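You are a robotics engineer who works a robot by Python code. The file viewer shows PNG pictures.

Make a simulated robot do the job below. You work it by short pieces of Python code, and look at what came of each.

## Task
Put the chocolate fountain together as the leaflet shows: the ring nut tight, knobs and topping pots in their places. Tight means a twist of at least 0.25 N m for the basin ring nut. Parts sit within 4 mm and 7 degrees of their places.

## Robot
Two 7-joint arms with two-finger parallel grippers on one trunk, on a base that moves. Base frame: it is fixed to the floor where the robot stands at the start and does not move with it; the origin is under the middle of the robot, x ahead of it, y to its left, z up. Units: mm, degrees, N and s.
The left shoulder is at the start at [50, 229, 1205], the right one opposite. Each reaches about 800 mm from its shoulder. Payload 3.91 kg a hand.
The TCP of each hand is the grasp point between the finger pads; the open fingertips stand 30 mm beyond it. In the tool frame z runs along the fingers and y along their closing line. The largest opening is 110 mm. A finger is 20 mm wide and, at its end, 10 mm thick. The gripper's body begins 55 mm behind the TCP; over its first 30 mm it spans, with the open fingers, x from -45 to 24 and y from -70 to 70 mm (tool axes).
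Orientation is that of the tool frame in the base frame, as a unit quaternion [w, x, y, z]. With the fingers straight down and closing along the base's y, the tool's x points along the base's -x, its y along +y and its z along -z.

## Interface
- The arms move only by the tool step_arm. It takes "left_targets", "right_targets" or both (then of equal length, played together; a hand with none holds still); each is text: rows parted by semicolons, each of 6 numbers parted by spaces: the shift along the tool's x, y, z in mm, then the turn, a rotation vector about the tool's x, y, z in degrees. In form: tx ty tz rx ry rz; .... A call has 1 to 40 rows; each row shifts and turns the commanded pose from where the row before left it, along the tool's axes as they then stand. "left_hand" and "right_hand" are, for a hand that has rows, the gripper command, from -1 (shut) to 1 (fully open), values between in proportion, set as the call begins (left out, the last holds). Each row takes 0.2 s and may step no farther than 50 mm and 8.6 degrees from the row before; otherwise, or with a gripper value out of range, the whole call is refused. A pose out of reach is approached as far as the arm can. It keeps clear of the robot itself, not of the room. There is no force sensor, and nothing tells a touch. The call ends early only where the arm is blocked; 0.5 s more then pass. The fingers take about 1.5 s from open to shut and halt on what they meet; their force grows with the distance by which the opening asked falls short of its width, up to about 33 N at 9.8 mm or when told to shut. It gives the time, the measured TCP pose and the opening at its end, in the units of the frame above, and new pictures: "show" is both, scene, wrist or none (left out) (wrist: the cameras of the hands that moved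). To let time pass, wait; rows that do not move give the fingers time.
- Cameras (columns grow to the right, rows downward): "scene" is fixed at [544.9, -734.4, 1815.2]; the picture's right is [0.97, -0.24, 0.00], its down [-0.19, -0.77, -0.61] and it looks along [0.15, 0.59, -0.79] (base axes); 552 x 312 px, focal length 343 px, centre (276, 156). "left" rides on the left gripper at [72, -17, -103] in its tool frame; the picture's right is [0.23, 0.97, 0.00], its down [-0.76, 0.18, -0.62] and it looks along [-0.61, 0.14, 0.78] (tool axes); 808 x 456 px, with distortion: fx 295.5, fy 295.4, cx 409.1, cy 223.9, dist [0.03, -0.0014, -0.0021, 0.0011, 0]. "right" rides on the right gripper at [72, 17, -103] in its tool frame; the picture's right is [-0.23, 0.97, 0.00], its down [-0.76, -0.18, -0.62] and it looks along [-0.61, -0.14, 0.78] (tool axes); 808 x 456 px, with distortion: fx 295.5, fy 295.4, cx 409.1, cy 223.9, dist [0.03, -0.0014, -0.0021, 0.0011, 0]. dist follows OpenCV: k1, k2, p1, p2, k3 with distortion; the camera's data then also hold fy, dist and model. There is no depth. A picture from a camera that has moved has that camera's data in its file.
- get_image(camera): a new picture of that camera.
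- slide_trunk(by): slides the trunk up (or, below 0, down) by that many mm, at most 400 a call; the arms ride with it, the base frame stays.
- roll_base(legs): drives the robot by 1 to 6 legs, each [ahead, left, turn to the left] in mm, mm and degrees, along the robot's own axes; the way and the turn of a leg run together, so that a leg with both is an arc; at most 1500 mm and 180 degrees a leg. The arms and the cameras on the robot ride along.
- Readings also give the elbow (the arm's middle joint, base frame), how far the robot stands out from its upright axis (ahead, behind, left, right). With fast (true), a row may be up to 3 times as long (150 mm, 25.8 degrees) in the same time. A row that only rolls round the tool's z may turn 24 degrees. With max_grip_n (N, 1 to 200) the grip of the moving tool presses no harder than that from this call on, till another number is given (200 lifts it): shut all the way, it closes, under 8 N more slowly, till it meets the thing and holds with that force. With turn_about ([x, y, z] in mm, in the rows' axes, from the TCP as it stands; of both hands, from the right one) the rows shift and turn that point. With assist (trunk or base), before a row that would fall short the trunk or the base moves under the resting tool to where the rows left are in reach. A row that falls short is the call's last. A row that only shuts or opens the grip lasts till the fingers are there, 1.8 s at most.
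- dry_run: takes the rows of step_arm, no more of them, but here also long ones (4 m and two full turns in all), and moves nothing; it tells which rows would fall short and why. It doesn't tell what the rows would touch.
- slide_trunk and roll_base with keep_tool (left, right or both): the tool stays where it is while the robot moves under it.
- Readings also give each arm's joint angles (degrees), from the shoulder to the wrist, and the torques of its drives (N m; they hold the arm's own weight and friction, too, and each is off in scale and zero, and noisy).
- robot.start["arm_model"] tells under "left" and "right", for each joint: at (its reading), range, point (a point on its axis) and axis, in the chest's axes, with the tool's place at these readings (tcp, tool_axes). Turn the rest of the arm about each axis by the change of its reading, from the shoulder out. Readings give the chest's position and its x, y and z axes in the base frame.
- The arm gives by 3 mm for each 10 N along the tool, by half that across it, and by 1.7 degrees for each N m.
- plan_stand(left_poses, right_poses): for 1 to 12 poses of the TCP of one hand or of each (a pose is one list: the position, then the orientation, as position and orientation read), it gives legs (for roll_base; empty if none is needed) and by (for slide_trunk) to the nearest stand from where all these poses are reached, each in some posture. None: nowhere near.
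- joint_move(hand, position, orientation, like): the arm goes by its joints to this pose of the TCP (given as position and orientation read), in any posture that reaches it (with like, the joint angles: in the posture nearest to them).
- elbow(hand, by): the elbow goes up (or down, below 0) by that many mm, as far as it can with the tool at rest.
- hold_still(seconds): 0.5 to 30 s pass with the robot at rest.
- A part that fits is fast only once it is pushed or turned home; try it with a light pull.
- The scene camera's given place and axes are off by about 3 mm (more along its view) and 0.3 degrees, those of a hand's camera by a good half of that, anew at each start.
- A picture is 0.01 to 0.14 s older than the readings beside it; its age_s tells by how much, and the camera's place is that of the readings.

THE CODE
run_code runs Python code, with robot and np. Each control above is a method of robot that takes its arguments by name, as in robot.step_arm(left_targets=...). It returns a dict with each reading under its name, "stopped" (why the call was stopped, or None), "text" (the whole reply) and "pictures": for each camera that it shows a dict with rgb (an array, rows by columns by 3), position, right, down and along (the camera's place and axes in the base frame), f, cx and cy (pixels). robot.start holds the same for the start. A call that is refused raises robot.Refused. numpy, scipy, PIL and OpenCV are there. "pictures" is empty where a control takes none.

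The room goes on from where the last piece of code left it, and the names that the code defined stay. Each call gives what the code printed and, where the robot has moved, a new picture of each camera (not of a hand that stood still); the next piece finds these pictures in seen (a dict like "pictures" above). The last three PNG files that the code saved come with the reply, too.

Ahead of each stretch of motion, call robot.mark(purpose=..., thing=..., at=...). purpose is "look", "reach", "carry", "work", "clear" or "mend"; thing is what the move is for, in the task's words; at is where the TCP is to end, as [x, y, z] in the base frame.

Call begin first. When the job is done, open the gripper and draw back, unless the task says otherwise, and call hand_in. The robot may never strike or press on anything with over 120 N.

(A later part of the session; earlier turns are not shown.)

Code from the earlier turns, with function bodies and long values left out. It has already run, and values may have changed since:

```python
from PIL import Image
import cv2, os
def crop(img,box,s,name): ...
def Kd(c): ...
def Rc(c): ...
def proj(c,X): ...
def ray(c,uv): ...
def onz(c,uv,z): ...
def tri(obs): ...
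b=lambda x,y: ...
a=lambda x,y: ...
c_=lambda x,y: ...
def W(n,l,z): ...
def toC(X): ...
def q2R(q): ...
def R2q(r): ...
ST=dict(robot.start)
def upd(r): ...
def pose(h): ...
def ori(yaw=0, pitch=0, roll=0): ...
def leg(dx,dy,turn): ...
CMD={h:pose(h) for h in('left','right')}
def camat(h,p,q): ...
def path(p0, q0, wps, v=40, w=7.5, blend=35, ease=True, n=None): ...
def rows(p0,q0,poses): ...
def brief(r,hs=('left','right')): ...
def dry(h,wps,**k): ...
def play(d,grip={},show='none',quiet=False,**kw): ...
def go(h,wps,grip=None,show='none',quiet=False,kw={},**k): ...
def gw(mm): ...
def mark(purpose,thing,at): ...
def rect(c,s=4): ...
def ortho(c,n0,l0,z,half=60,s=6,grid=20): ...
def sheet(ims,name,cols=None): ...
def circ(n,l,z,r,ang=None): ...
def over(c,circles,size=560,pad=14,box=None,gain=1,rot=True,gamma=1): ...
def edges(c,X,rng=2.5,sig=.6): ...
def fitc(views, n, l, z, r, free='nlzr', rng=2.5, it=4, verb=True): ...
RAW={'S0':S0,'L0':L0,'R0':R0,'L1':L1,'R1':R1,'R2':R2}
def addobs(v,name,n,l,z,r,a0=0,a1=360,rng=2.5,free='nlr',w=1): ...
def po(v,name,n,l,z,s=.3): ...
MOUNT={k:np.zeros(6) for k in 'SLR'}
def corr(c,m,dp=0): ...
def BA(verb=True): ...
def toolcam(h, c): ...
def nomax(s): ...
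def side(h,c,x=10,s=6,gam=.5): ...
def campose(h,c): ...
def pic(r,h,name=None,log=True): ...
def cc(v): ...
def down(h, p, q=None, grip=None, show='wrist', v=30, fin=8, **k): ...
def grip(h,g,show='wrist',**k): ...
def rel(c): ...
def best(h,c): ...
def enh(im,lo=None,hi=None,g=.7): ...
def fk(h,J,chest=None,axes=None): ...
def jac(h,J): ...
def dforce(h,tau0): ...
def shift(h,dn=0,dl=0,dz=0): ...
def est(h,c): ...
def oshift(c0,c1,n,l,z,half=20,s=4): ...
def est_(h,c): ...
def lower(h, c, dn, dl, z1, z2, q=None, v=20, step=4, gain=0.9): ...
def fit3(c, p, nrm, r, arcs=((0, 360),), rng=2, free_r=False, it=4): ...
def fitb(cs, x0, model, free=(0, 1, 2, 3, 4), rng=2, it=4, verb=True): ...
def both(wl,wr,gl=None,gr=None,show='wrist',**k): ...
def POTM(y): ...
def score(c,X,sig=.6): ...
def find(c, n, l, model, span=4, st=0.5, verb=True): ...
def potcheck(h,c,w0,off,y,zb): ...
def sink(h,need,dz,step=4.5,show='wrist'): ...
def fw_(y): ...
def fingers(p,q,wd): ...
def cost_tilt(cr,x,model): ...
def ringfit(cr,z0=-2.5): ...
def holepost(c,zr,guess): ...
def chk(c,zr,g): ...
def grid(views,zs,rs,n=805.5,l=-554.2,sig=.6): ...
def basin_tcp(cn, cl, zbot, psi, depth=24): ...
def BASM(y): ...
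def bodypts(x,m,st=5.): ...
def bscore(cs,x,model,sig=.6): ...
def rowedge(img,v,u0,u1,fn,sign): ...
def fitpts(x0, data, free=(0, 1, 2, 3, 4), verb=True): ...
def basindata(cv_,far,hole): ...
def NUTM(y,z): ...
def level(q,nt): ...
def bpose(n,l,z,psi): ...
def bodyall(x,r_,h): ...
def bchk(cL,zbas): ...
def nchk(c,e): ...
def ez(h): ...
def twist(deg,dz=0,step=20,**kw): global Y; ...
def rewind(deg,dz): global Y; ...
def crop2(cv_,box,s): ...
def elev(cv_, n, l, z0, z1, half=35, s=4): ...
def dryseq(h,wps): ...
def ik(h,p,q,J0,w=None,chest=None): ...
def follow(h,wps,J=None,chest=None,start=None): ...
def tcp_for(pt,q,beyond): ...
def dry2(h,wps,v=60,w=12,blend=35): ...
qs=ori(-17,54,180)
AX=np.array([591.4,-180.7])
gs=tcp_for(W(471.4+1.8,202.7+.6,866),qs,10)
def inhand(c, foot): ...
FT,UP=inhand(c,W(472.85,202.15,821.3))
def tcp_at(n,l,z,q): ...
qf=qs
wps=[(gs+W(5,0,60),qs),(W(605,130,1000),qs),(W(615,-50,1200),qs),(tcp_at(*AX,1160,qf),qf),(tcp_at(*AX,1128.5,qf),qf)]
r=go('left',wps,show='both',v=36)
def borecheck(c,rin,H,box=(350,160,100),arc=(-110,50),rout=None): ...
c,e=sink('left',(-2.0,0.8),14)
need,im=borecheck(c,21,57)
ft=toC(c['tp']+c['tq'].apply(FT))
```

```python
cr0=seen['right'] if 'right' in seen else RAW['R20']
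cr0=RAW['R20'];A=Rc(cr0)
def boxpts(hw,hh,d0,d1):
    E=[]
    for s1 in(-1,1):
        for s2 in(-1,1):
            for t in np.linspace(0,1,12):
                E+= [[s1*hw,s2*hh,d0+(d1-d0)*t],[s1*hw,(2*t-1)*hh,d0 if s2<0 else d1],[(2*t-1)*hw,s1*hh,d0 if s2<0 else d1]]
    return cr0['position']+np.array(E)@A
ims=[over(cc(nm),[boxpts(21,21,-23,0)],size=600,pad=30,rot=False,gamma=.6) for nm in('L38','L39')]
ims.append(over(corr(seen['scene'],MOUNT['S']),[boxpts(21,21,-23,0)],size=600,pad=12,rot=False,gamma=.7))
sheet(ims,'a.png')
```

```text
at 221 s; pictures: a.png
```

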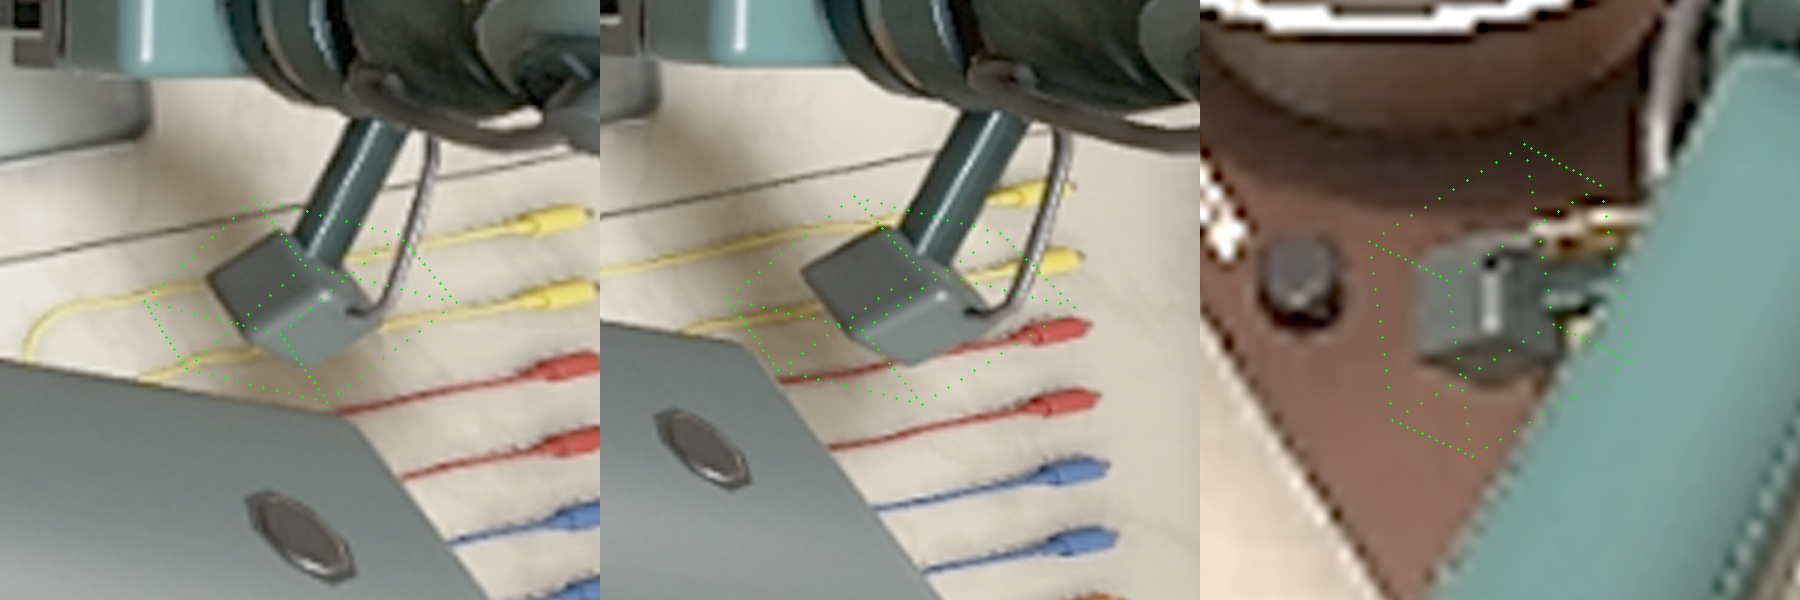

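```python
def slide(h,zfoot,dxy=(0,0),v=22,last=12,step=4,show='wrist'):
    p0,q=CMD[h];tau0=np.array(ST[h+'_joint torques'])
    p1=p0+W(dxy[0],dxy[1],0);p1[2]=zfoot-q.apply(FT)[2]
    ps=path(p0,q,[(p1+W(0,0,last),q)],v=v)
    n=int(np.ceil(last/step));ps+=[(p1+W(0,0,z),q) for z in np.linspace(last,0,n+1)[1:]]
    r=play({h:ps},show=show);c=pic(r,h,log=False);e=est(h,c);dforce(h,tau0)
    print('foot',toC(e+c['tq'].apply(FT)));return r,c,e
r,c,e=slide('left',920,dxy=(-.3,0),show='both')
RAW['L46']=r['pictures']['left']
cr_=rel(c);o=toC(c['tq'].apply(FT));x,pp=fitb(cr_,[*o,0,0],[(24.36,56.7,100,260)],free=(0,1,2));print(o)
sheet([over(cr_,pp,box=(300,90,220),size=700,rot=False,gamma=.7),elev(corr(r['pictures']['scene'],MOUNT['S']),*AX,890,1030,half=60,s=5)],'a.png')
```

```text
left C [ 584.18 -176.58  975.6 ] err [2.94 0.37 3.64] rot [-0.07 -0.14  0.46] grip 48.1 J [79.8, 19.4, -104.1, 118.5, 18.2, -82.4, -82.6]
t 223.8 chest [ 134.18 -139.7  1202.8 ] stopped None
left cam-derived C [ 583.2  -177.67  976.11] err [ 1.96 -0.72  4.15] rot [-0.07 -0.1   0.29]
est [ 583.76 -177.14  975.11] err [ 2.52 -0.19  3.15] fk-cam [ 0.69  0.48 -2.48]
hand pushes: F [-7.15  2.08 -2.35] M [-0.54 -1.23 -0.1 ]
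foot [ 591.73 -180.12  923.17]
  body [  7.87  -2.9  -51.92   0.     0.  ] res 0.07 34
[  7.97  -2.98 -51.94]
at 224 s; pictures: scene, left, a.png
```

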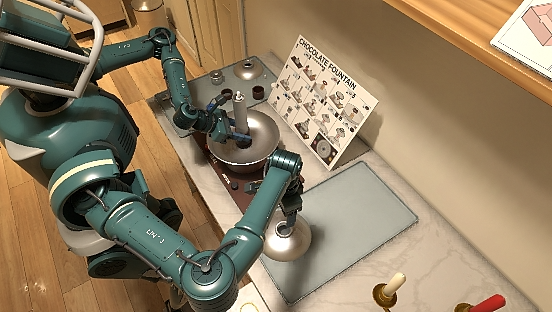

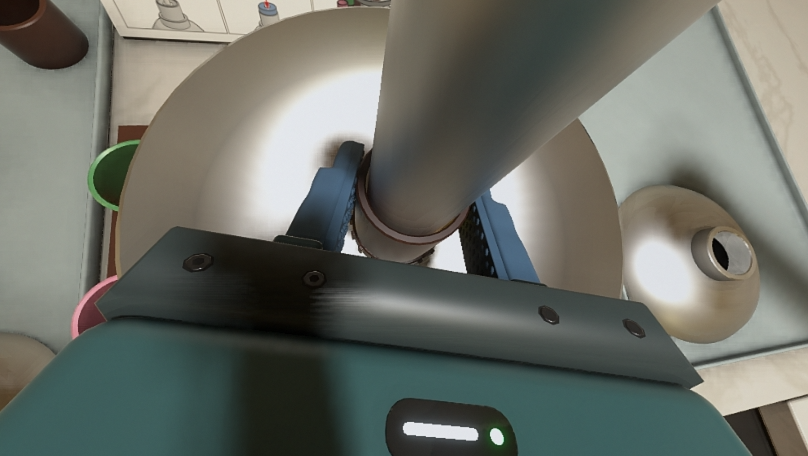

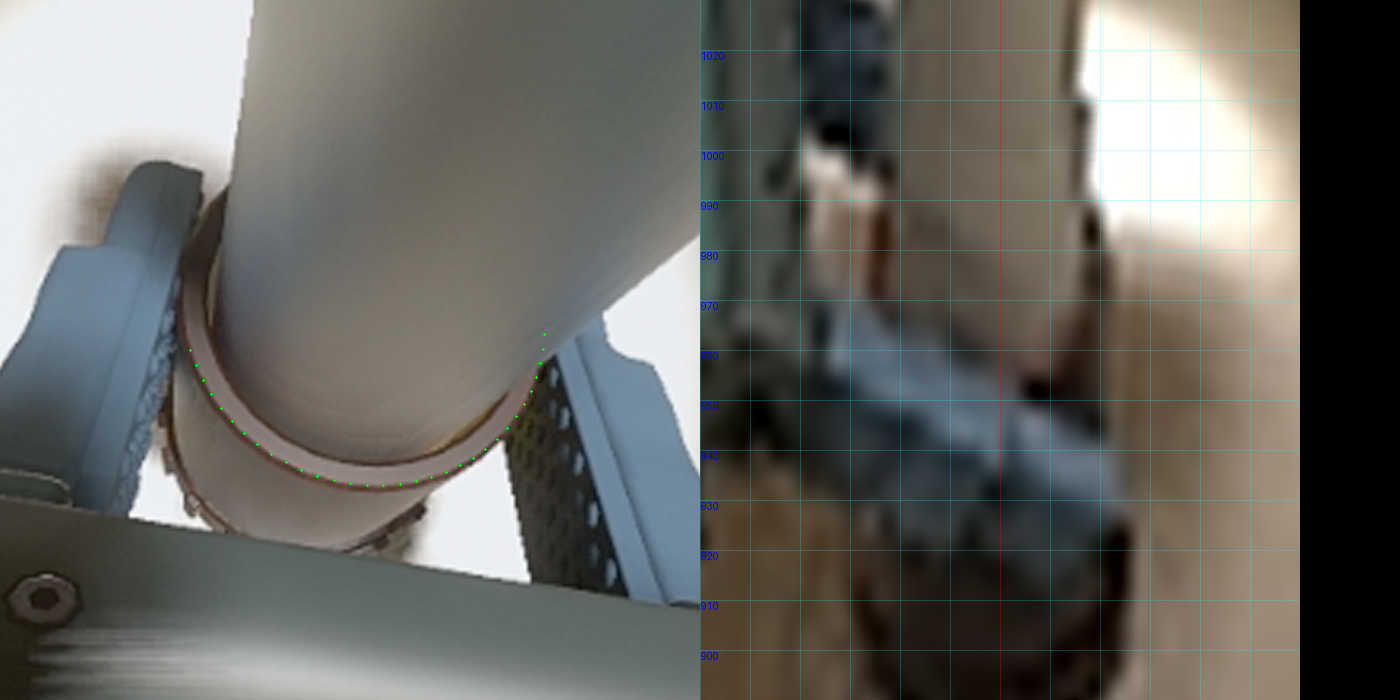

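```python
c20=cc('R20');c46=cc('L46');c41=cc('L41')
ft_=fitc([c20,c46],540,-502.5,863,25.8,free='nlzr')
ft_2=fitc([c20,c46,c41],*ft_[:3],21.3,free='nlzr')
rim=fitc([c20,c46],*ft_[:2],823,86,free='nlzr')
ims=[over(cx,[ft_,ft_2],size=620,pad=25,rot=False,gamma=.8) for cx in(c20,c46,c41)]
ims+=[elev(c46,ft_[0],ft_[1],790,900,half=62,s=5),over(c20,[rim],size=620,pad=10,rot=False),over(c46,[rim],size=620,pad=10,rot=False)]
sheet(ims,'a.png',3)
```

```text
fit n 540.3 l -502.7 z 862.5 r 26.53 res [(85, 0.39), (44, 0.34)]
  fit n 540.5 l -502.9 z 866.1 r 20.98 res [(87, 0.14), (49, 0.24), (60, 0.46)]
  fit n 539.8 l -502.5 z 826.8 r 84.85 res [(69, 0.11), (35, 0.37)]
at 224 s; pictures: a.png
```

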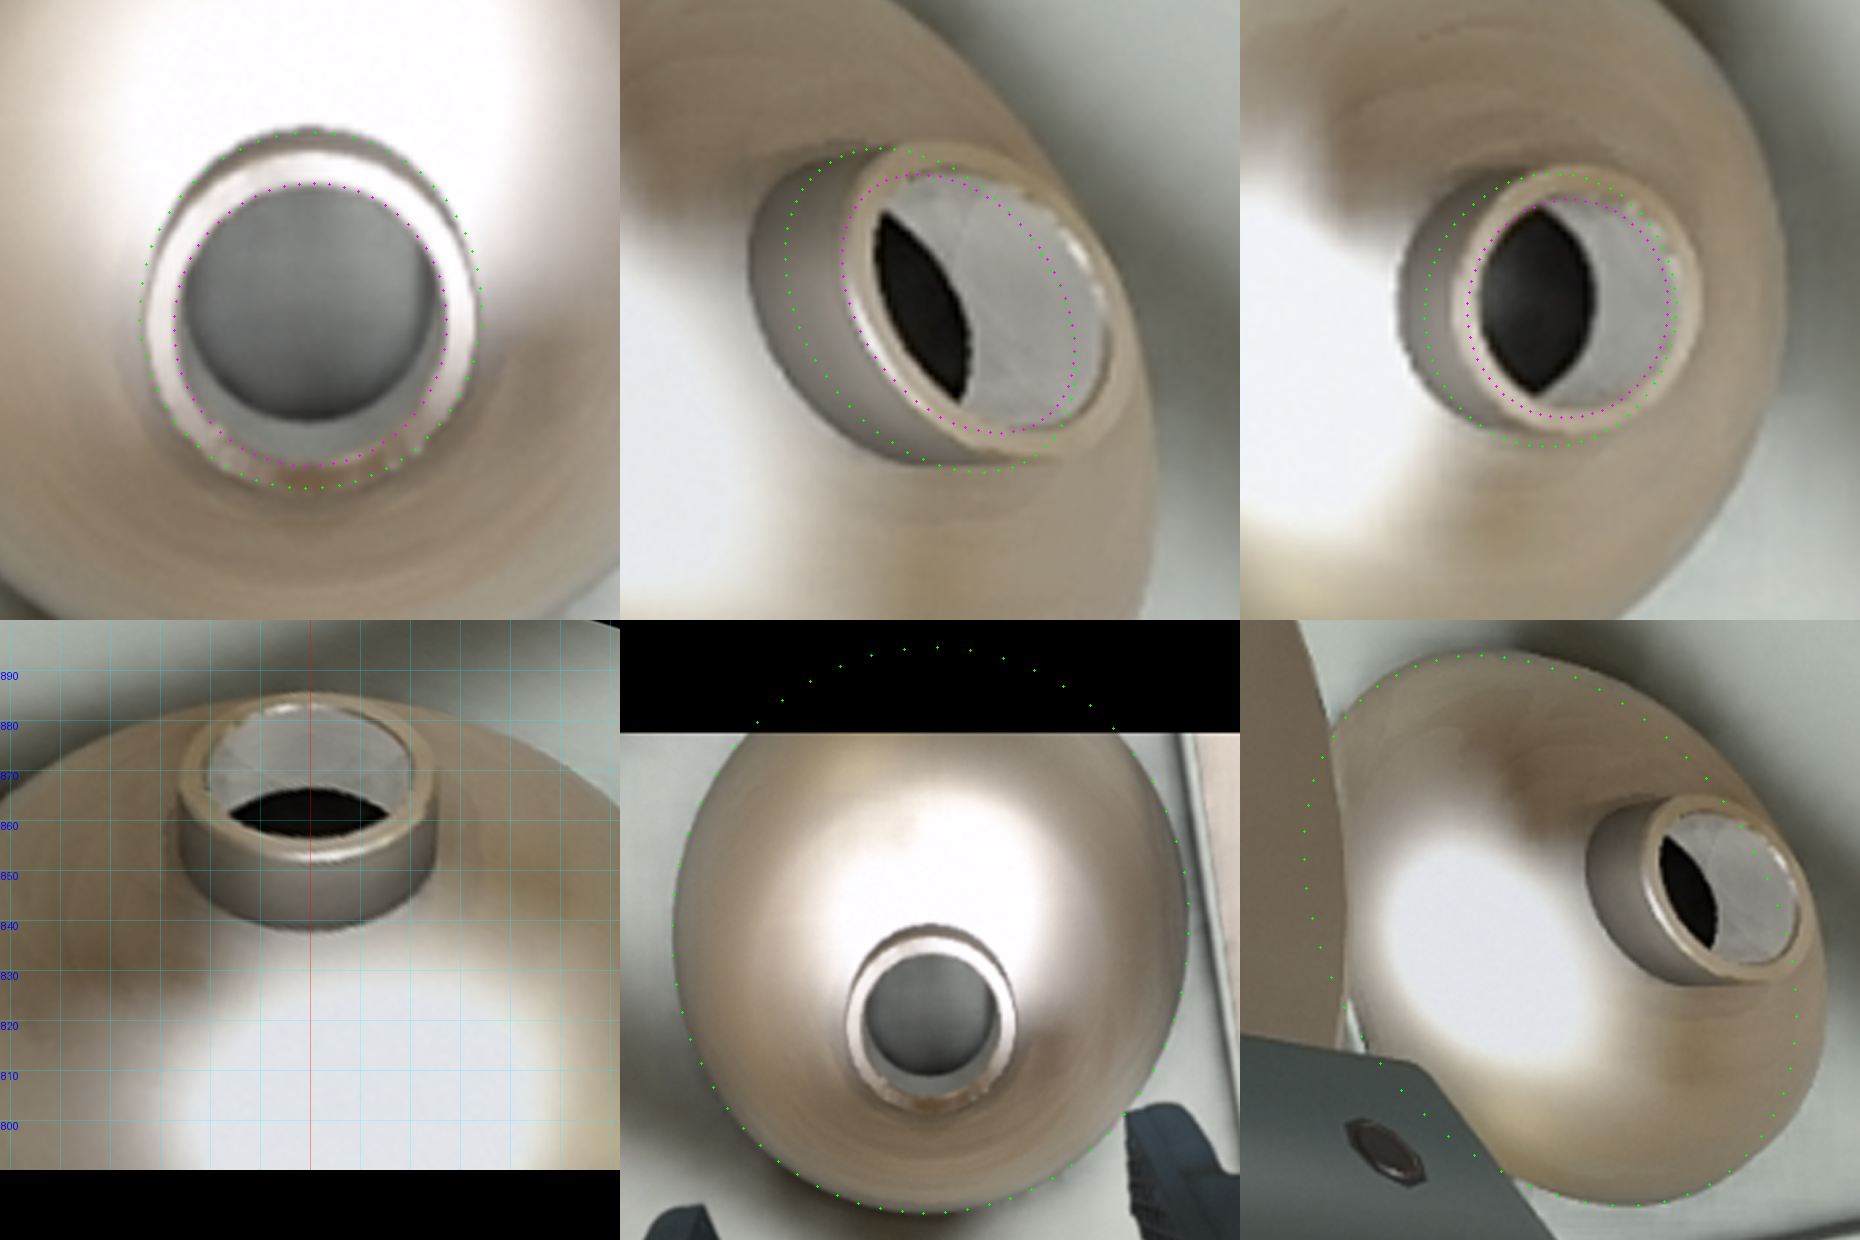

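```python
ft_=fitc([c20,c46,c41],540,-502.5,869.5,25.5,free='nlzr',rng=1.5)
ft_2=fitc([c20,c46,c41],*ft_[:3],21.2,free='nlzr',rng=1.2)
fb_=fitc([(c46,20,150),(c41,20,150)],*ft_[:2],854,25.6,free='z')
fi_=fitc([(c46,-130,-40),(c41,-130,-40),(c20,-60,60)],*ft_[:2],852,21,free='z')
ims=[over(cx,[ft_,ft_2,fb_,fi_],size=620,pad=15,rot=False,gamma=.8) for cx in(c20,c46,c41)]
sheet(ims,'a.png',3)
```

```text
fit n 540.0 l -502.6 z 868.9 r 24.89 res [(86, 0.21), (72, 0.35), (71, 0.57)]
  fit n 539.9 l -502.5 z 869.3 r 20.79 res [(86, 0.13), (65, 0.24), (82, 0.48)]
  fit n 540.0 l -502.6 z 856.3 r 25.60 res [(33, 0.26), (24, 0.5)]
  fit n 540.0 l -502.6 z 852.6 r 21.00 res [(23, 0.25), (20, 0.75), (27, 1.23)]
at 224 s; pictures: a.png
```

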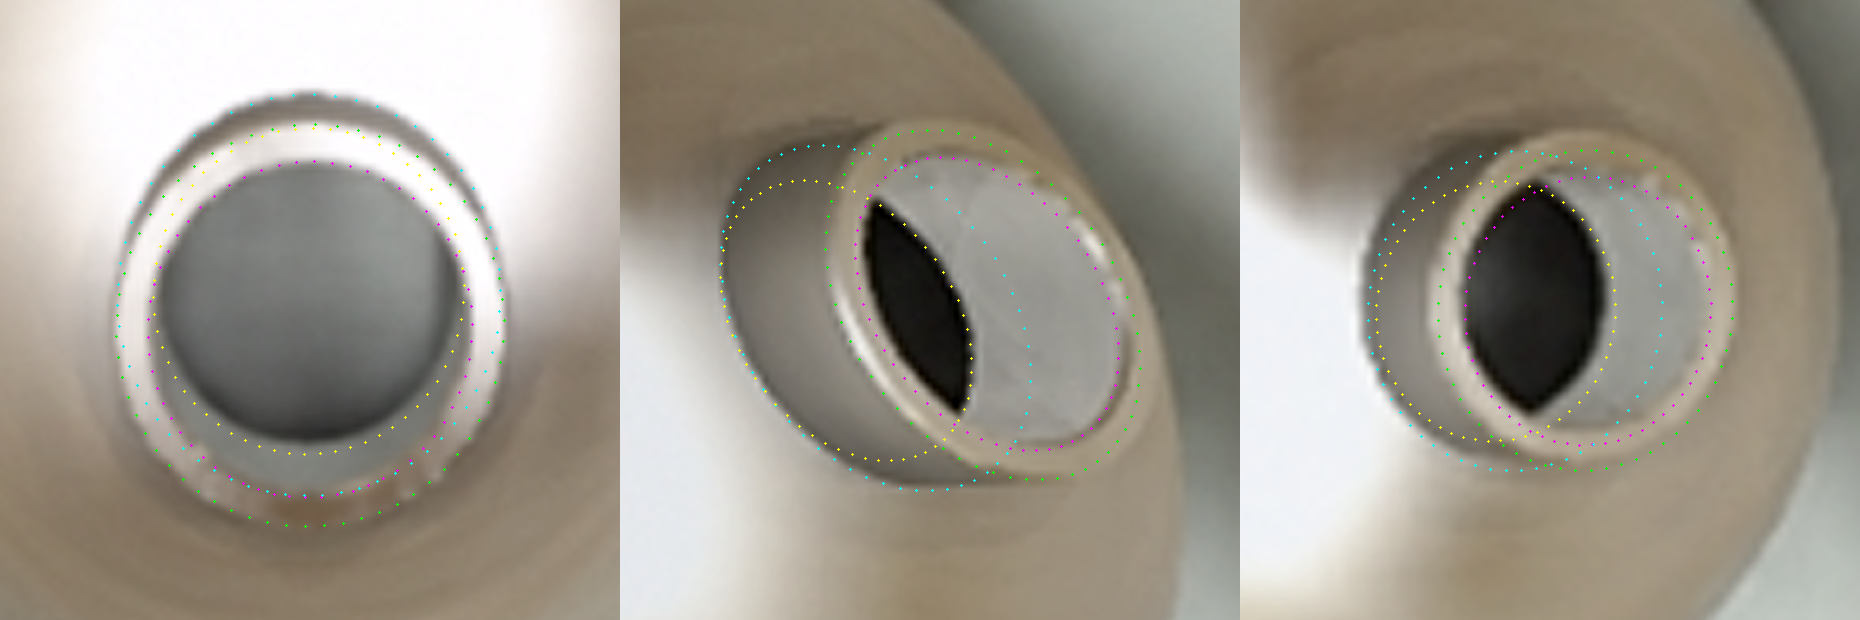

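```python
qr=ori(45,50,180);gr=tcp_for(W(540,-502.6,872),qr,18);qrf=ori(40,50,180)
wr=[(gr+W(0,0,45),qr)]
seq=wr+[(gr,qr),(gr+W(0,0,120),qr),(W(570,-400,1170),qr),(tcp_for(W(*AX,1205),qr,18),qr),(tcp_for(W(*AX,1000),qr,18),qr),(tcp_for(W(*AX,1000),qr,85),qr)]
dry2('right',seq);follow('right',seq)
ql=ori(-8,50,180);gl=tcp_for(W(800,77,856),ql,18)
p0=CMD['left'][0]
wl=[(p0+W(0,0,3)-qs.apply([0,0,70]),qs),(W(548,-40,1040),qs),(W(700,60,1000),ql),(gl+W(0,0,45),ql)]
seq=wl+[(gl,ql),(gl+W(-10,0,70),ql),(W(690,20,1080),ql),(W(615,-70,1195),ql),(tcp_for(W(*AX,1200),qs,18),qs),(tcp_for(W(*AX,1030),qs,18),qs)]
dry2('left',seq);follow('left',seq)
c45=cc('L45')
m1=fitc([c45,c41,cc('L40')],800,77,860,24.3,free='nlz');s1=fitc([c45,c41,cc('L40')],687,145,845,24.3,free='nlz')
sheet([over(cx,[m],size=450,pad=15,rot=False,gamma=.6) for m in(m1,s1) for cx in(c45,c41)],'a.png')
```

```text
25 every row is in reach
[ 530. -512.  929.] [  95.   91. -125.  110.  -47.   25.  -68.] err 0.0 elbow [ 171. -681. 1193.]
[ 530. -512.  884.] [  89.   85. -128.  105.  -28.   19.  -89.] err 0.0 elbow [ 199. -680. 1190.]
[ 530. -512. 1004.] [ 100.   97. -114.  115.  -60.   37.  -50.] err 0.0 elbow [ 141. -680. 1192.]
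[ 570. -400. 1170.] [ 115.   79. -100.  121.  -73.   51.   -7.] err 0.0 elbow [ 228. -675. 1233.]
[ 582. -190. 1217.] [119.  42. -96. 119. -93.  49.  39.] err 0.0 elbow [ 375. -575. 1319.]
[ 582. -190. 1012.] [  97.   41. -112.  124. -141.   38.   63.] err 0.0 elbow [ 409. -571. 1224.]
[ 545. -227. 1055.] [ 103.   52. -110.  134. -132.   40.   56.] err 0.0 elbow [ 364. -612. 1242.]
20 every row is in reach
[ 527. -160. 1016.] [  83.   20. -101.  132.   22.  -94.  -80.] err 0.0 elbow [ 495.  161. 1162.]
[ 548.  -40. 1040.] [  87.   51. -101.  144.   24.  -78.  -91.] err 0.1 elbow [ 418.  303. 1188.]
[ 700.   60. 1000.] [  86.   57. -101.  113.   34.  -54. -106.] err 0.0 elbow [ 394.  325. 1187.]
[786.  79. 913.] [  79.   45. -104.   85.   31.  -36. -108.] err 0.0 elbow [ 433.  281. 1152.]
[786.  79. 868.] [  74.   42. -106.   79.   24.  -32. -102.] err 0.0 elbow [ 437.  268. 1131.]
[776.  79. 938.] [  81.   48. -103.   90.   33.  -39. -110.] err 0.0 elbow [ 425.  292. 1162.]
[ 690.   20. 1080.] [  94.   52.  -94.  117.   45.  -65. -109.] err 0.0 elbow [ 412.  309. 1214.]
[ 615.  -70. 1195.] [ 107.   38.  -85.  123.   61.  -87. -100.] err 0.0 elbow [ 450.  248. 1280.]
[ 577. -176. 1211.] [109.  21. -84. 120.  58. -88. -94.] err 0.0 elbow [ 479.  165. 1304.]
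[ 577. -176. 1041.] [  94.   19. -103.  123.   31.  -83.  -80.] err 0.0 elbow [ 499.  154. 1216.]
  fit n 800.9 l 75.2 z 859.7 r 24.30 res [(83, 0.13), (89, 0.24), (88, 0.51)]
  fit n 690.4 l 145.8 z 844.4 r 24.30 res [(87, 0.13), (90, 0.26), (88, 0.34)]
at 224 s; pictures: scene, a.png
```

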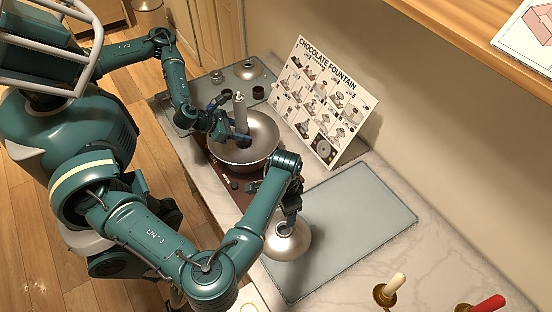

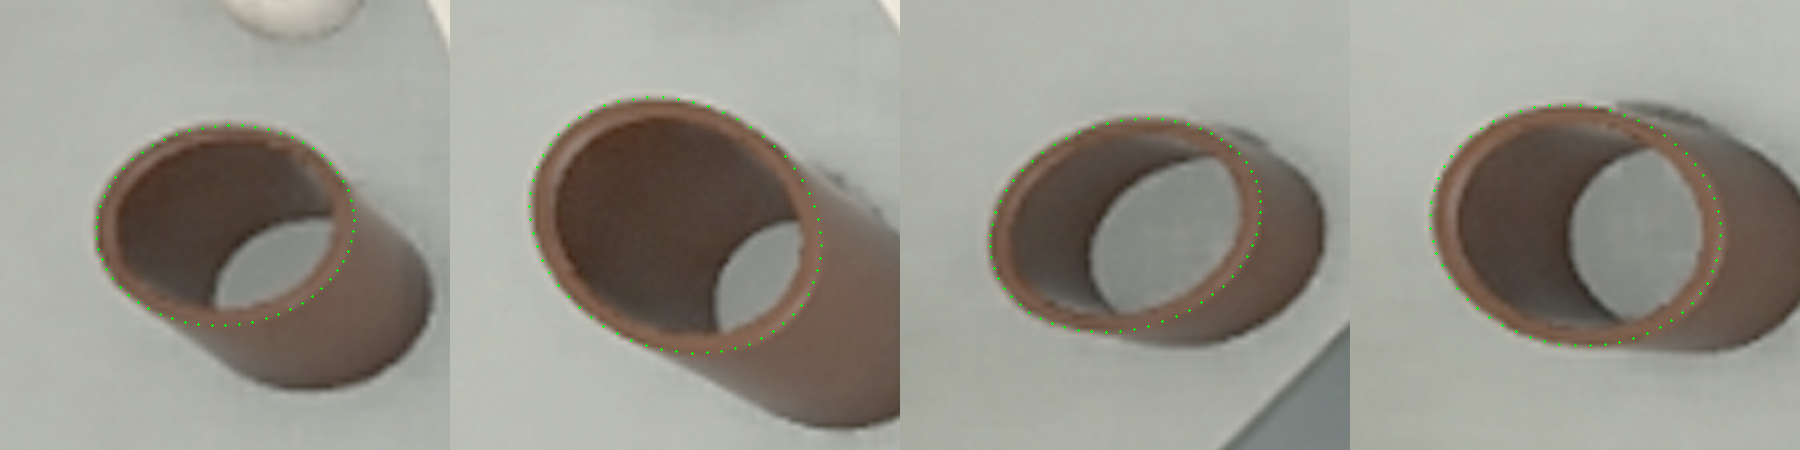

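```python
gl=tcp_for(W(800.9,75.2,856),ql,18)
p0=CMD['left'][0]
mark('clear','long spacer',p0+W(0,0,3)-qs.apply([0,0,70]))
play({'left':[(p0+W(0.5,0,2.2),qs)]},quiet=True)
grip('left',gw(64),show='none',quiet=True)
wl=[(p0+W(0,0,3)-qs.apply([0,0,70]),qs),(W(565,-50,1035),qs),(W(700,60,1000),ql),(gl+W(0,0,45),ql)]
mark('reach','large tier (right hand) and medium spacer (left hand)',gr)
r=both(wl,wr,None,gw(70),show='both',v=36)
c=pic(r,'right','R21',log=False);e=est('right',c);cL=pic(r,'left','L47',log=False)
xy,pp=find(c,540,-502.6,[(24.9,869,0,360),(20.8,869,0,360)],span=4)
xl,ppl=find(cL,800.9,75.2,[(24.3,859.7,0,360)],span=4)
sheet([over(c,pp,size=700,pad=40,rot=False,gamma=.8),over(cL,ppl,size=700,pad=60,rot=False,gamma=.7)],'a.png')
```

```text
left C [787.85  76.94 911.6 ] err [ 0.6  -0.18 -0.97] rot [ 0.04 -0.1   0.46] grip 64.2 J [80.2, 44.2, -106.7, 84.5, 30.7, -35.4, -105.3]
right C [ 530.89 -512.32  927.5 ] err [ 0.64  0.03 -1.07] rot [ 0.05  0.07 -0.22] grip 69.7 J [86.6, 90.2, -116.3, 109.4, -47.2, 24.6, -68.0]
t 229.6 chest [ 133.75 -140.61 1202.7 ] stopped None
right cam-derived C [ 531.37 -511.61  928.85] err [1.12 0.74 0.28] rot [ 0.22  0.14 -0.3 ]
est [ 531.12 -512.24  927.79] err [ 0.87  0.11 -0.78] fk-cam [-0.24 -1.2  -1.82]
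left cam-derived C [786.93  77.75 911.56] err [-0.31  0.63 -1.01] rot [ 0.05 -0.08  0.34]
  found [ 542.36 -501.18] score 6.9
  found [799.25  75.75] score 6.4
at 230 s; pictures: scene, right, left, a.png
```

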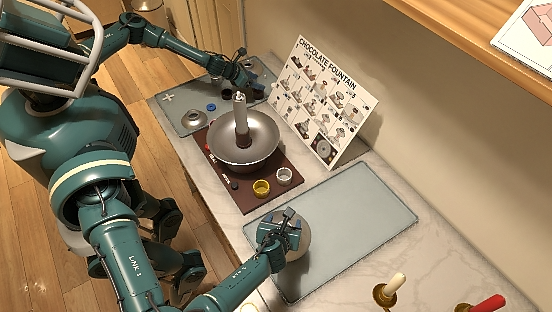

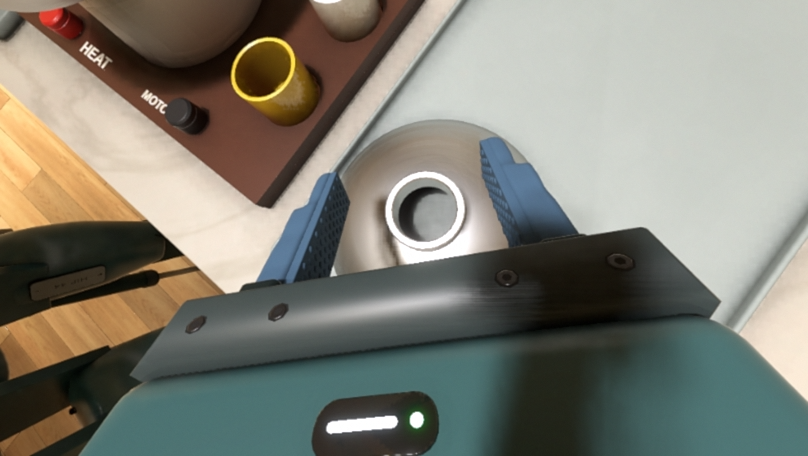

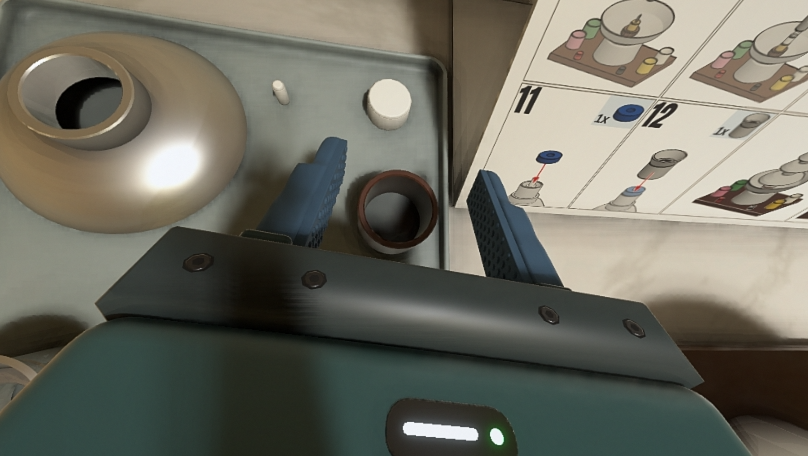

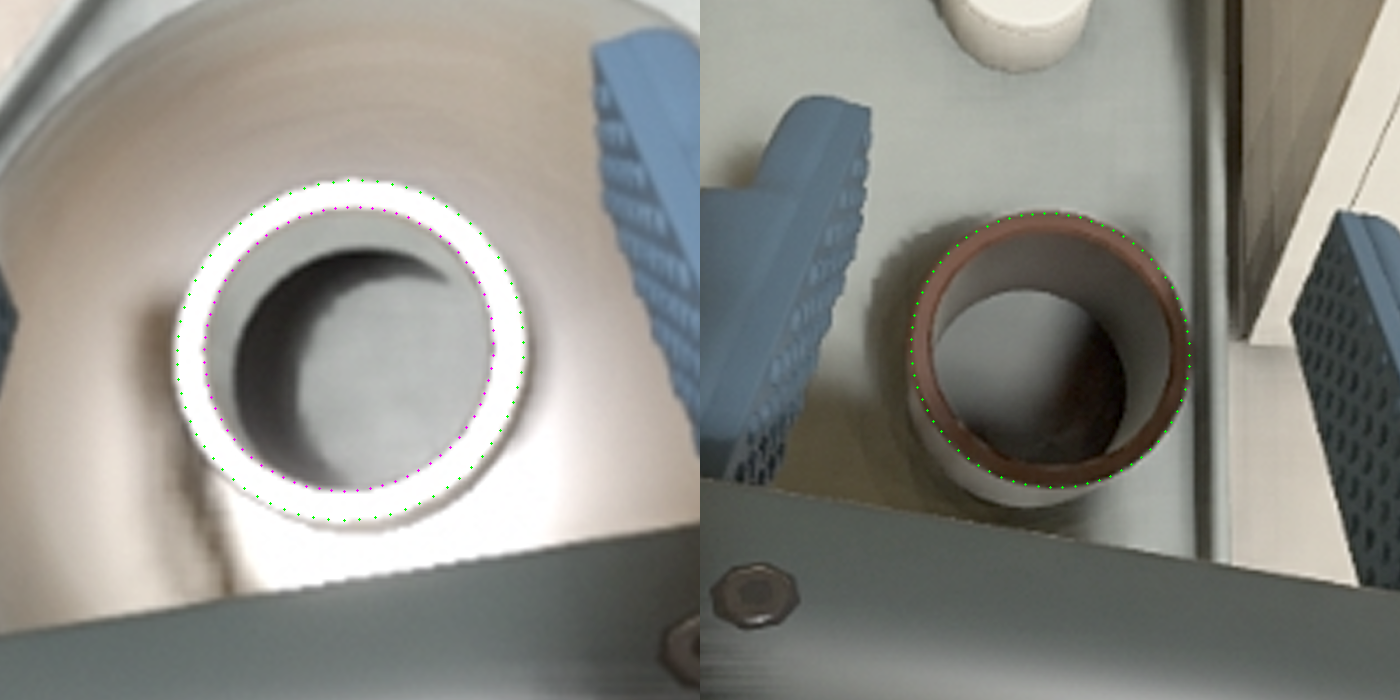

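```python
gr=tcp_for(W(541,-502.2,872.8),qr,18)
mark('reach','large tier',gr)
r=down('right',gr,qr,grip=gw(64),show='wrist')
c=pic(r,'right','R22',log=False);e=est('right',c)
xy,pp=find(c,542,-501.5,[(25.0,869,0,360),(20.8,869,0,360)],span=4)
f1=fitc([c],*xy,869,25,free='nlr');f2=fitc([c],*xy,869,20.8,free='nlr')
o=c['tq'].inv().apply(W(xy[0],xy[1],872)-c['tp']);print('axis point in tool',o)
sheet([over(c,pp,size=800,pad=60,rot=False,gamma=.8)],'a.png')
```

```text
right C [ 533.28 -510.61  884.9 ] err [2.03 1.34 0.53] rot [ 0.05  0.07 -0.22] grip 64.1 J [79.6, 84.6, -118.0, 104.0, -29.3, 19.1, -87.6]
t 230.8 chest [ 133.29 -139.81 1206.6 ] stopped None
right cam-derived C [ 532.7  -511.04  886.18] err [1.45 0.91 1.81] rot [ 0.09  0.06 -0.18]
est [ 532.98 -511.03  885.05] err [1.73 0.92 0.68] fk-cam [ 0.26 -0.42 -2.1 ]
  found [ 541.85 -501.34] score 7.1
  fit n 541.7 l -501.3 z 869.0 r 25.08 res [(90, 0.12)]
  fit n 541.9 l -501.2 z 869.0 r 21.01 res [(90, 0.12)]
axis point in tool [-2.31 -0.4  19.32]
at 231 s; pictures: scene, right, a.png
```

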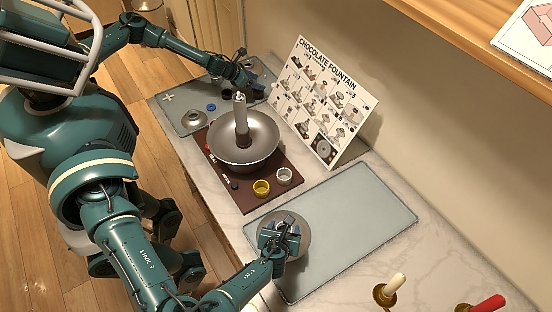

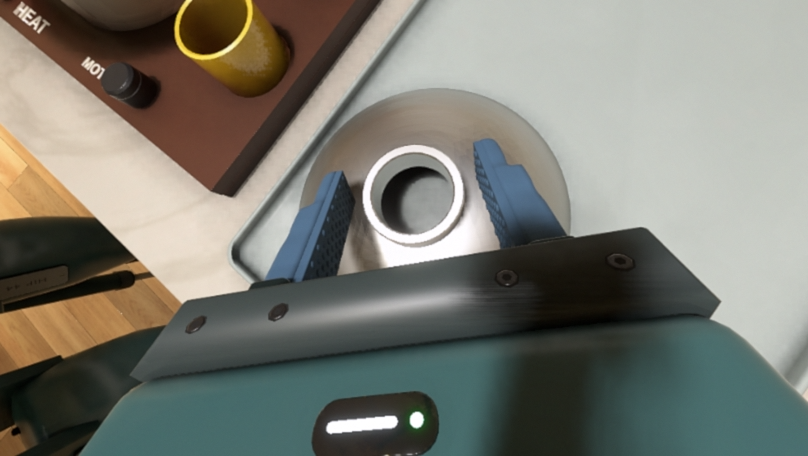

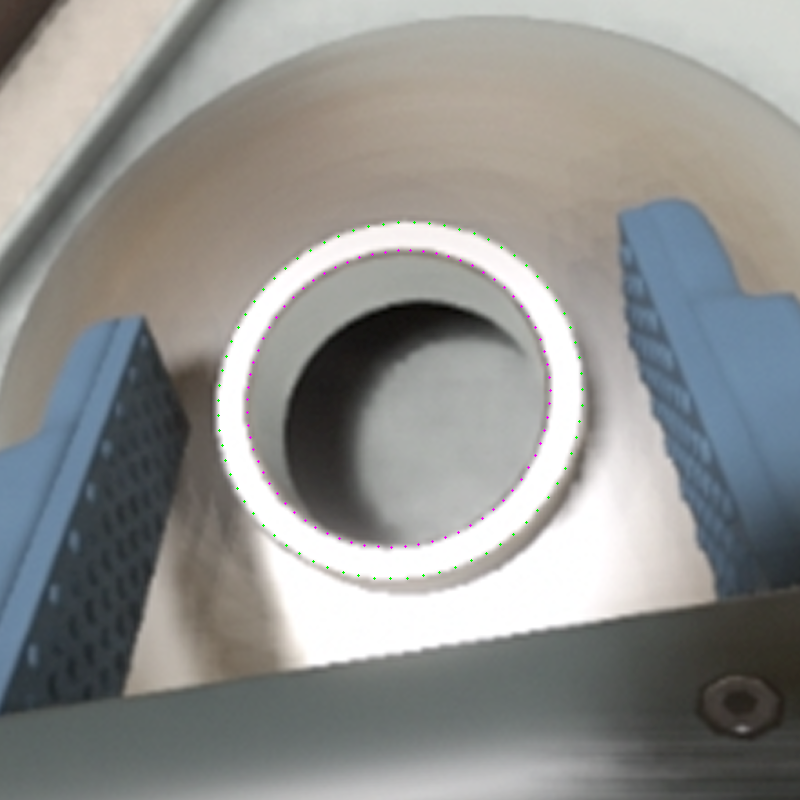

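```python
r=grip('right',-1,show='wrist');c=pic(r,'right','R23',log=False);e=est('right',c)
f1=fitc([c],541.8,-501.3,869,25.08,free='nlr');f2=fitc([c],541.8,-501.3,869,21,free='nlr')
f3=fitc([(c,-40,150)],f2[0],f2[1],851,20.8,free='z');f4=fitc([(c,-20,110)],f2[0],f2[1],824,85,free='r')
f5=fitc([(c,-40,150)],f2[0],f2[1],f3[2],20.8,free='nlr')
sheet([over(c,[f1,f2,f3,f4],size=900,pad=5,rot=False,gamma=.8)],'a.png')
```

```text
right C [ 533.12 -510.45  884.8 ] err [1.87 1.5  0.43] rot [ 0.05  0.07 -0.22] grip 51.2 J [79.5, 84.6, -117.9, 104.1, -29.3, 19.1, -87.7]
t 231.8 chest [ 133.38 -139.84 1206.6 ] stopped None
right cam-derived C [ 532.58 -510.87  886.08] err [1.33 1.08 1.71] rot [ 0.09  0.04 -0.18]
est [ 532.83 -510.66  885.03] err [1.58 1.29 0.66] fk-cam [ 0.21  0.22 -1.89]
  fit n 541.9 l -501.6 z 869.0 r 25.09 res [(90, 0.12)]
  fit n 542.1 l -501.5 z 869.0 r 20.96 res [(90, 0.12)]
  fit n 542.1 l -501.5 z 849.7 r 20.80 res [(46, 0.14)]
  fit n 542.1 l -501.5 z 824.0 r 87.20 res [(33, 0.1)]
  fit n 542.1 l -501.2 z 849.7 r 20.60 res [(46, 0.01)]
at 232 s; pictures: scene, right, a.png
```

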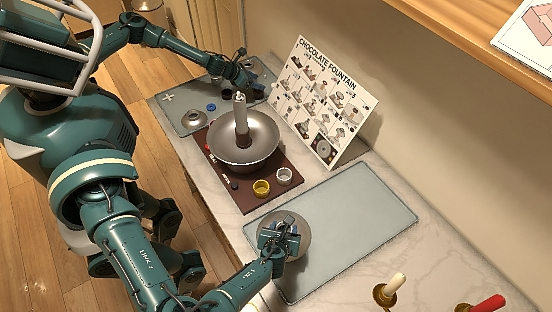

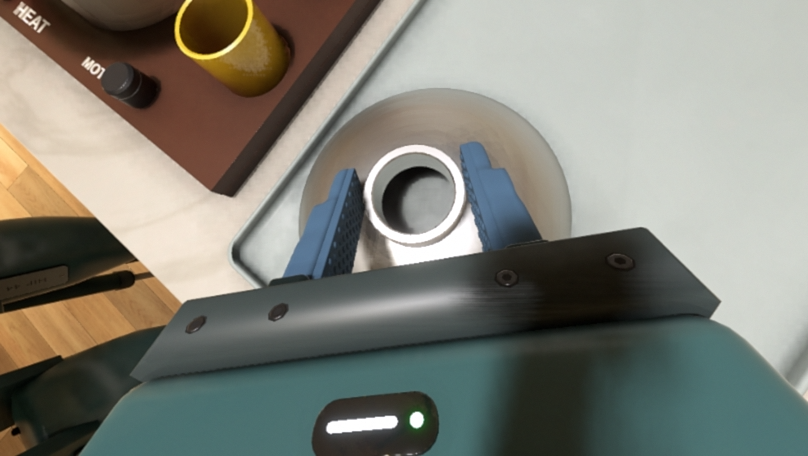

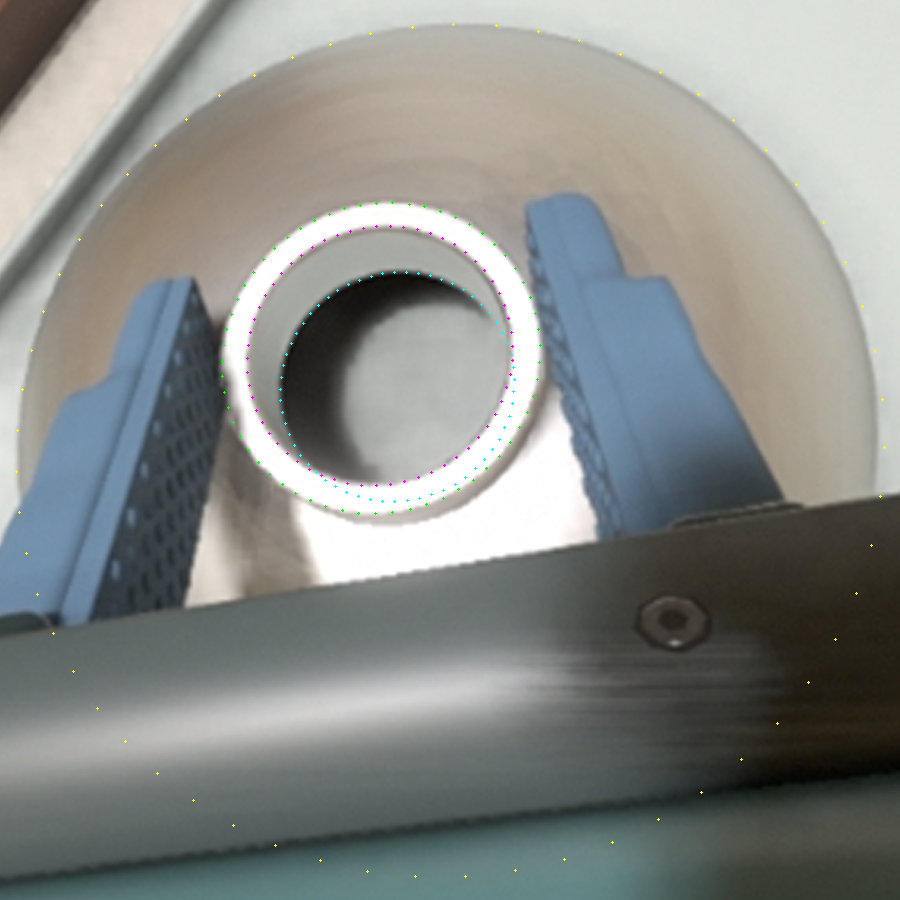

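```python
FT,UP=inhand(c,W(542.1,-501.4,850))
TIER=[(25.08,19,0,360),(21,19,0,360),(20.7,0,-40,150),(87.2,-26,-20,110)]
wps=[(gr+W(0,0,130),qr),(tcp_at(566,-335,1186,qr),qr),(tcp_at(*AX,1186,qr),qr),(tcp_at(*AX,1129,qr),qr)]
dry2('right',wps+[(tcp_at(*AX,976,qr),qr)])
mark('carry','large tier',tcp_at(*AX,980,qr))
r=go('right',wps,show='both',v=30)
c=pic(r,'right','R24',log=False);e=est('right',c)
ft=toC(c['tp']+c['tq'].apply(FT));print('foot',ft)
x,pp=fitb(c,[*ft,0,0],TIER)
t,pt_=find(c,AX[0],AX[1],[(17.7,1123.5,-40,150)],span=3)
p_,pp_=find(c,AX[0],AX[1],[(4.5,1140,-60,150)],span=3)
sheet([over(c,pp+pt_+pp_,box=(350,135,125),size=900,rot=False,gamma=.9)],'a.png')
```

```text
13 every row is in reach
right C [ 582.63 -187.78 1165.7 ] err [0.75 2.36 0.61] rot [ 0.12  0.25 -0.21] grip 51.2 J [111.1, 42.2, -96.3, 122.4, -105.1, 47.8, 44.7]
t 236.6 chest [ 134.26 -140.68 1204.6 ] stopped None
right cam-derived C [ 582.76 -187.24 1166.07] err [0.88 2.91 0.98] rot [ 0.11  0.2  -0.27]
est [ 582.86 -187.38 1165.93] err [0.98 2.77 0.84] fk-cam [ 0.43  0.12 -0.05]
foot [ 592.2  -177.76 1129.96]
  body [ 592.06 -177.79 1130.2     0.34   -0.23] res 0.17 253
  found [ 591.83 -177.87] score 7.6
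  found [ 592.5  -179.69] score 7.4
at 237 s; pictures: scene, right, a.png
```

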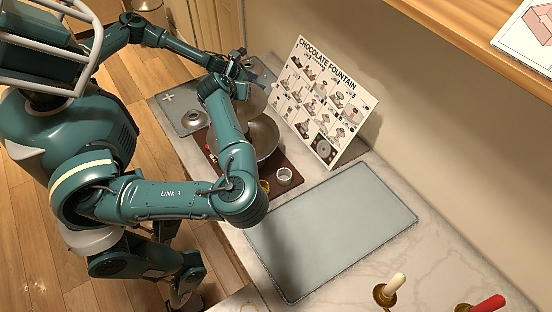

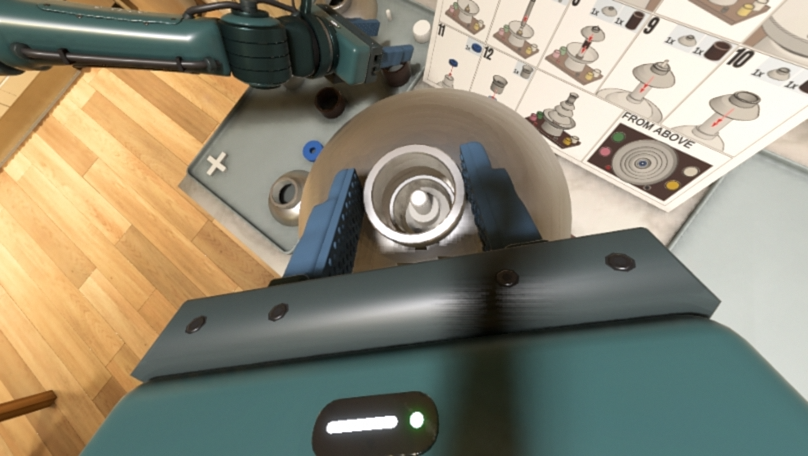

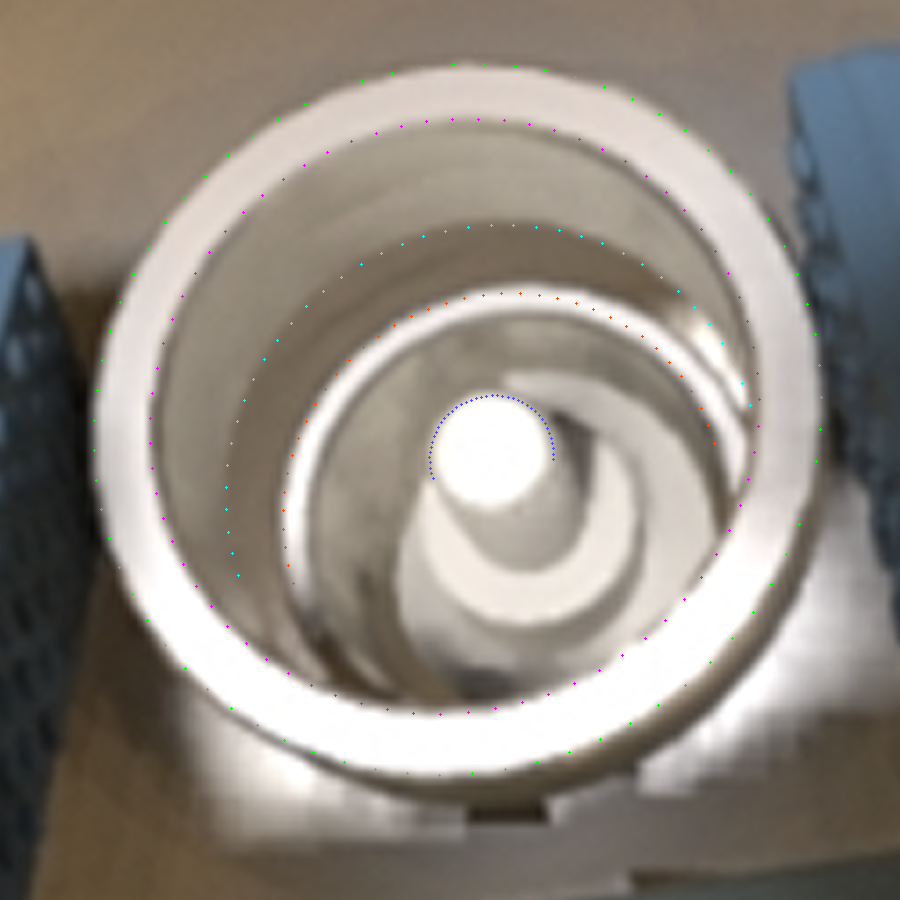

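```python
def tubefind(c,arc):
    t,pt_=find(c,592,-180,[(19.5,1123.5,*arc),(17.7,1123.5,*arc)],span=3,verb=False)
    p_,pp_=find(c,t[0],t[1],[(4.4,1140.3,0,360)],span=2,verb=False)
    print('tube',t,'pin',p_);return t,p_,pt_+pp_
t,p_,pts=tubefind(c,(-40,150))
print('need',t-x[:2],p_-x[:2])
sheet([over(c,pp+pts,box=(360,145,105),size=900,rot=False,gamma=.9)],'a.png')
```

```text
tube [ 591.56 -179.97] pin [ 592.75 -179.51]
need [-0.5  -2.19] [ 0.69 -1.73]
at 237 s; pictures: a.png
```

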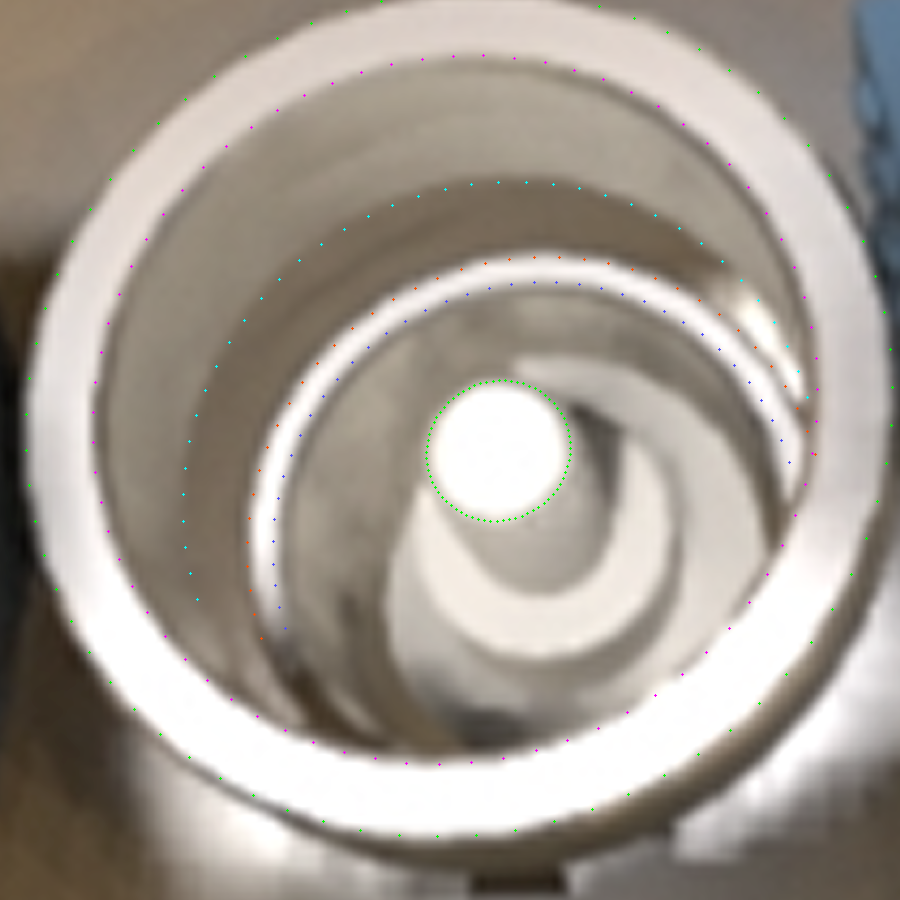

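```python
c,e=sink('right',(-0.3,-1.9),13)
ft=toC(c['tp']+c['tq'].apply(FT));print('foot',ft)
x,pp=fitb(c,[*ft,0,0],[TIER[0],TIER[1],TIER[3]])
t,p_,pts=tubefind(c,(-60,170))
sheet([over(c,pp+pts,box=(360,140,110),size=800,rot=False,gamma=.9)],'a.png')
```

```text
right C [ 584.31 -190.27 1152.6 ] err [2.73 1.78 0.51] rot [ 0.33  0.25 -0.07] grip 51.0 J [109.4, 43.1, -97.0, 123.2, -107.3, 46.8, 45.0]
t 237.8 chest [ 134.17 -140.33 1204.6 ] stopped None
right cam-derived C [ 582.9  -189.77 1153.51] err [1.32 2.28 1.42] rot [ 0.31  0.12 -0.17]
est [ 583.44 -190.1  1153.11] err [1.87 1.94 1.02] fk-cam [ 0.22 -0.51 -0.27]
hand pushes: F [-0.2  -0.38 -5.05] M [ 0.39 -0.75 -0.38]
foot [ 592.37 -180.15 1117.45]
  body [ 591.96 -180.13 1117.82    0.64   -0.88] res 0.08 211
tube [ 591.83 -179.01] pin [ 592.   -178.63]
at 238 s; pictures: scene, right, a.png
```

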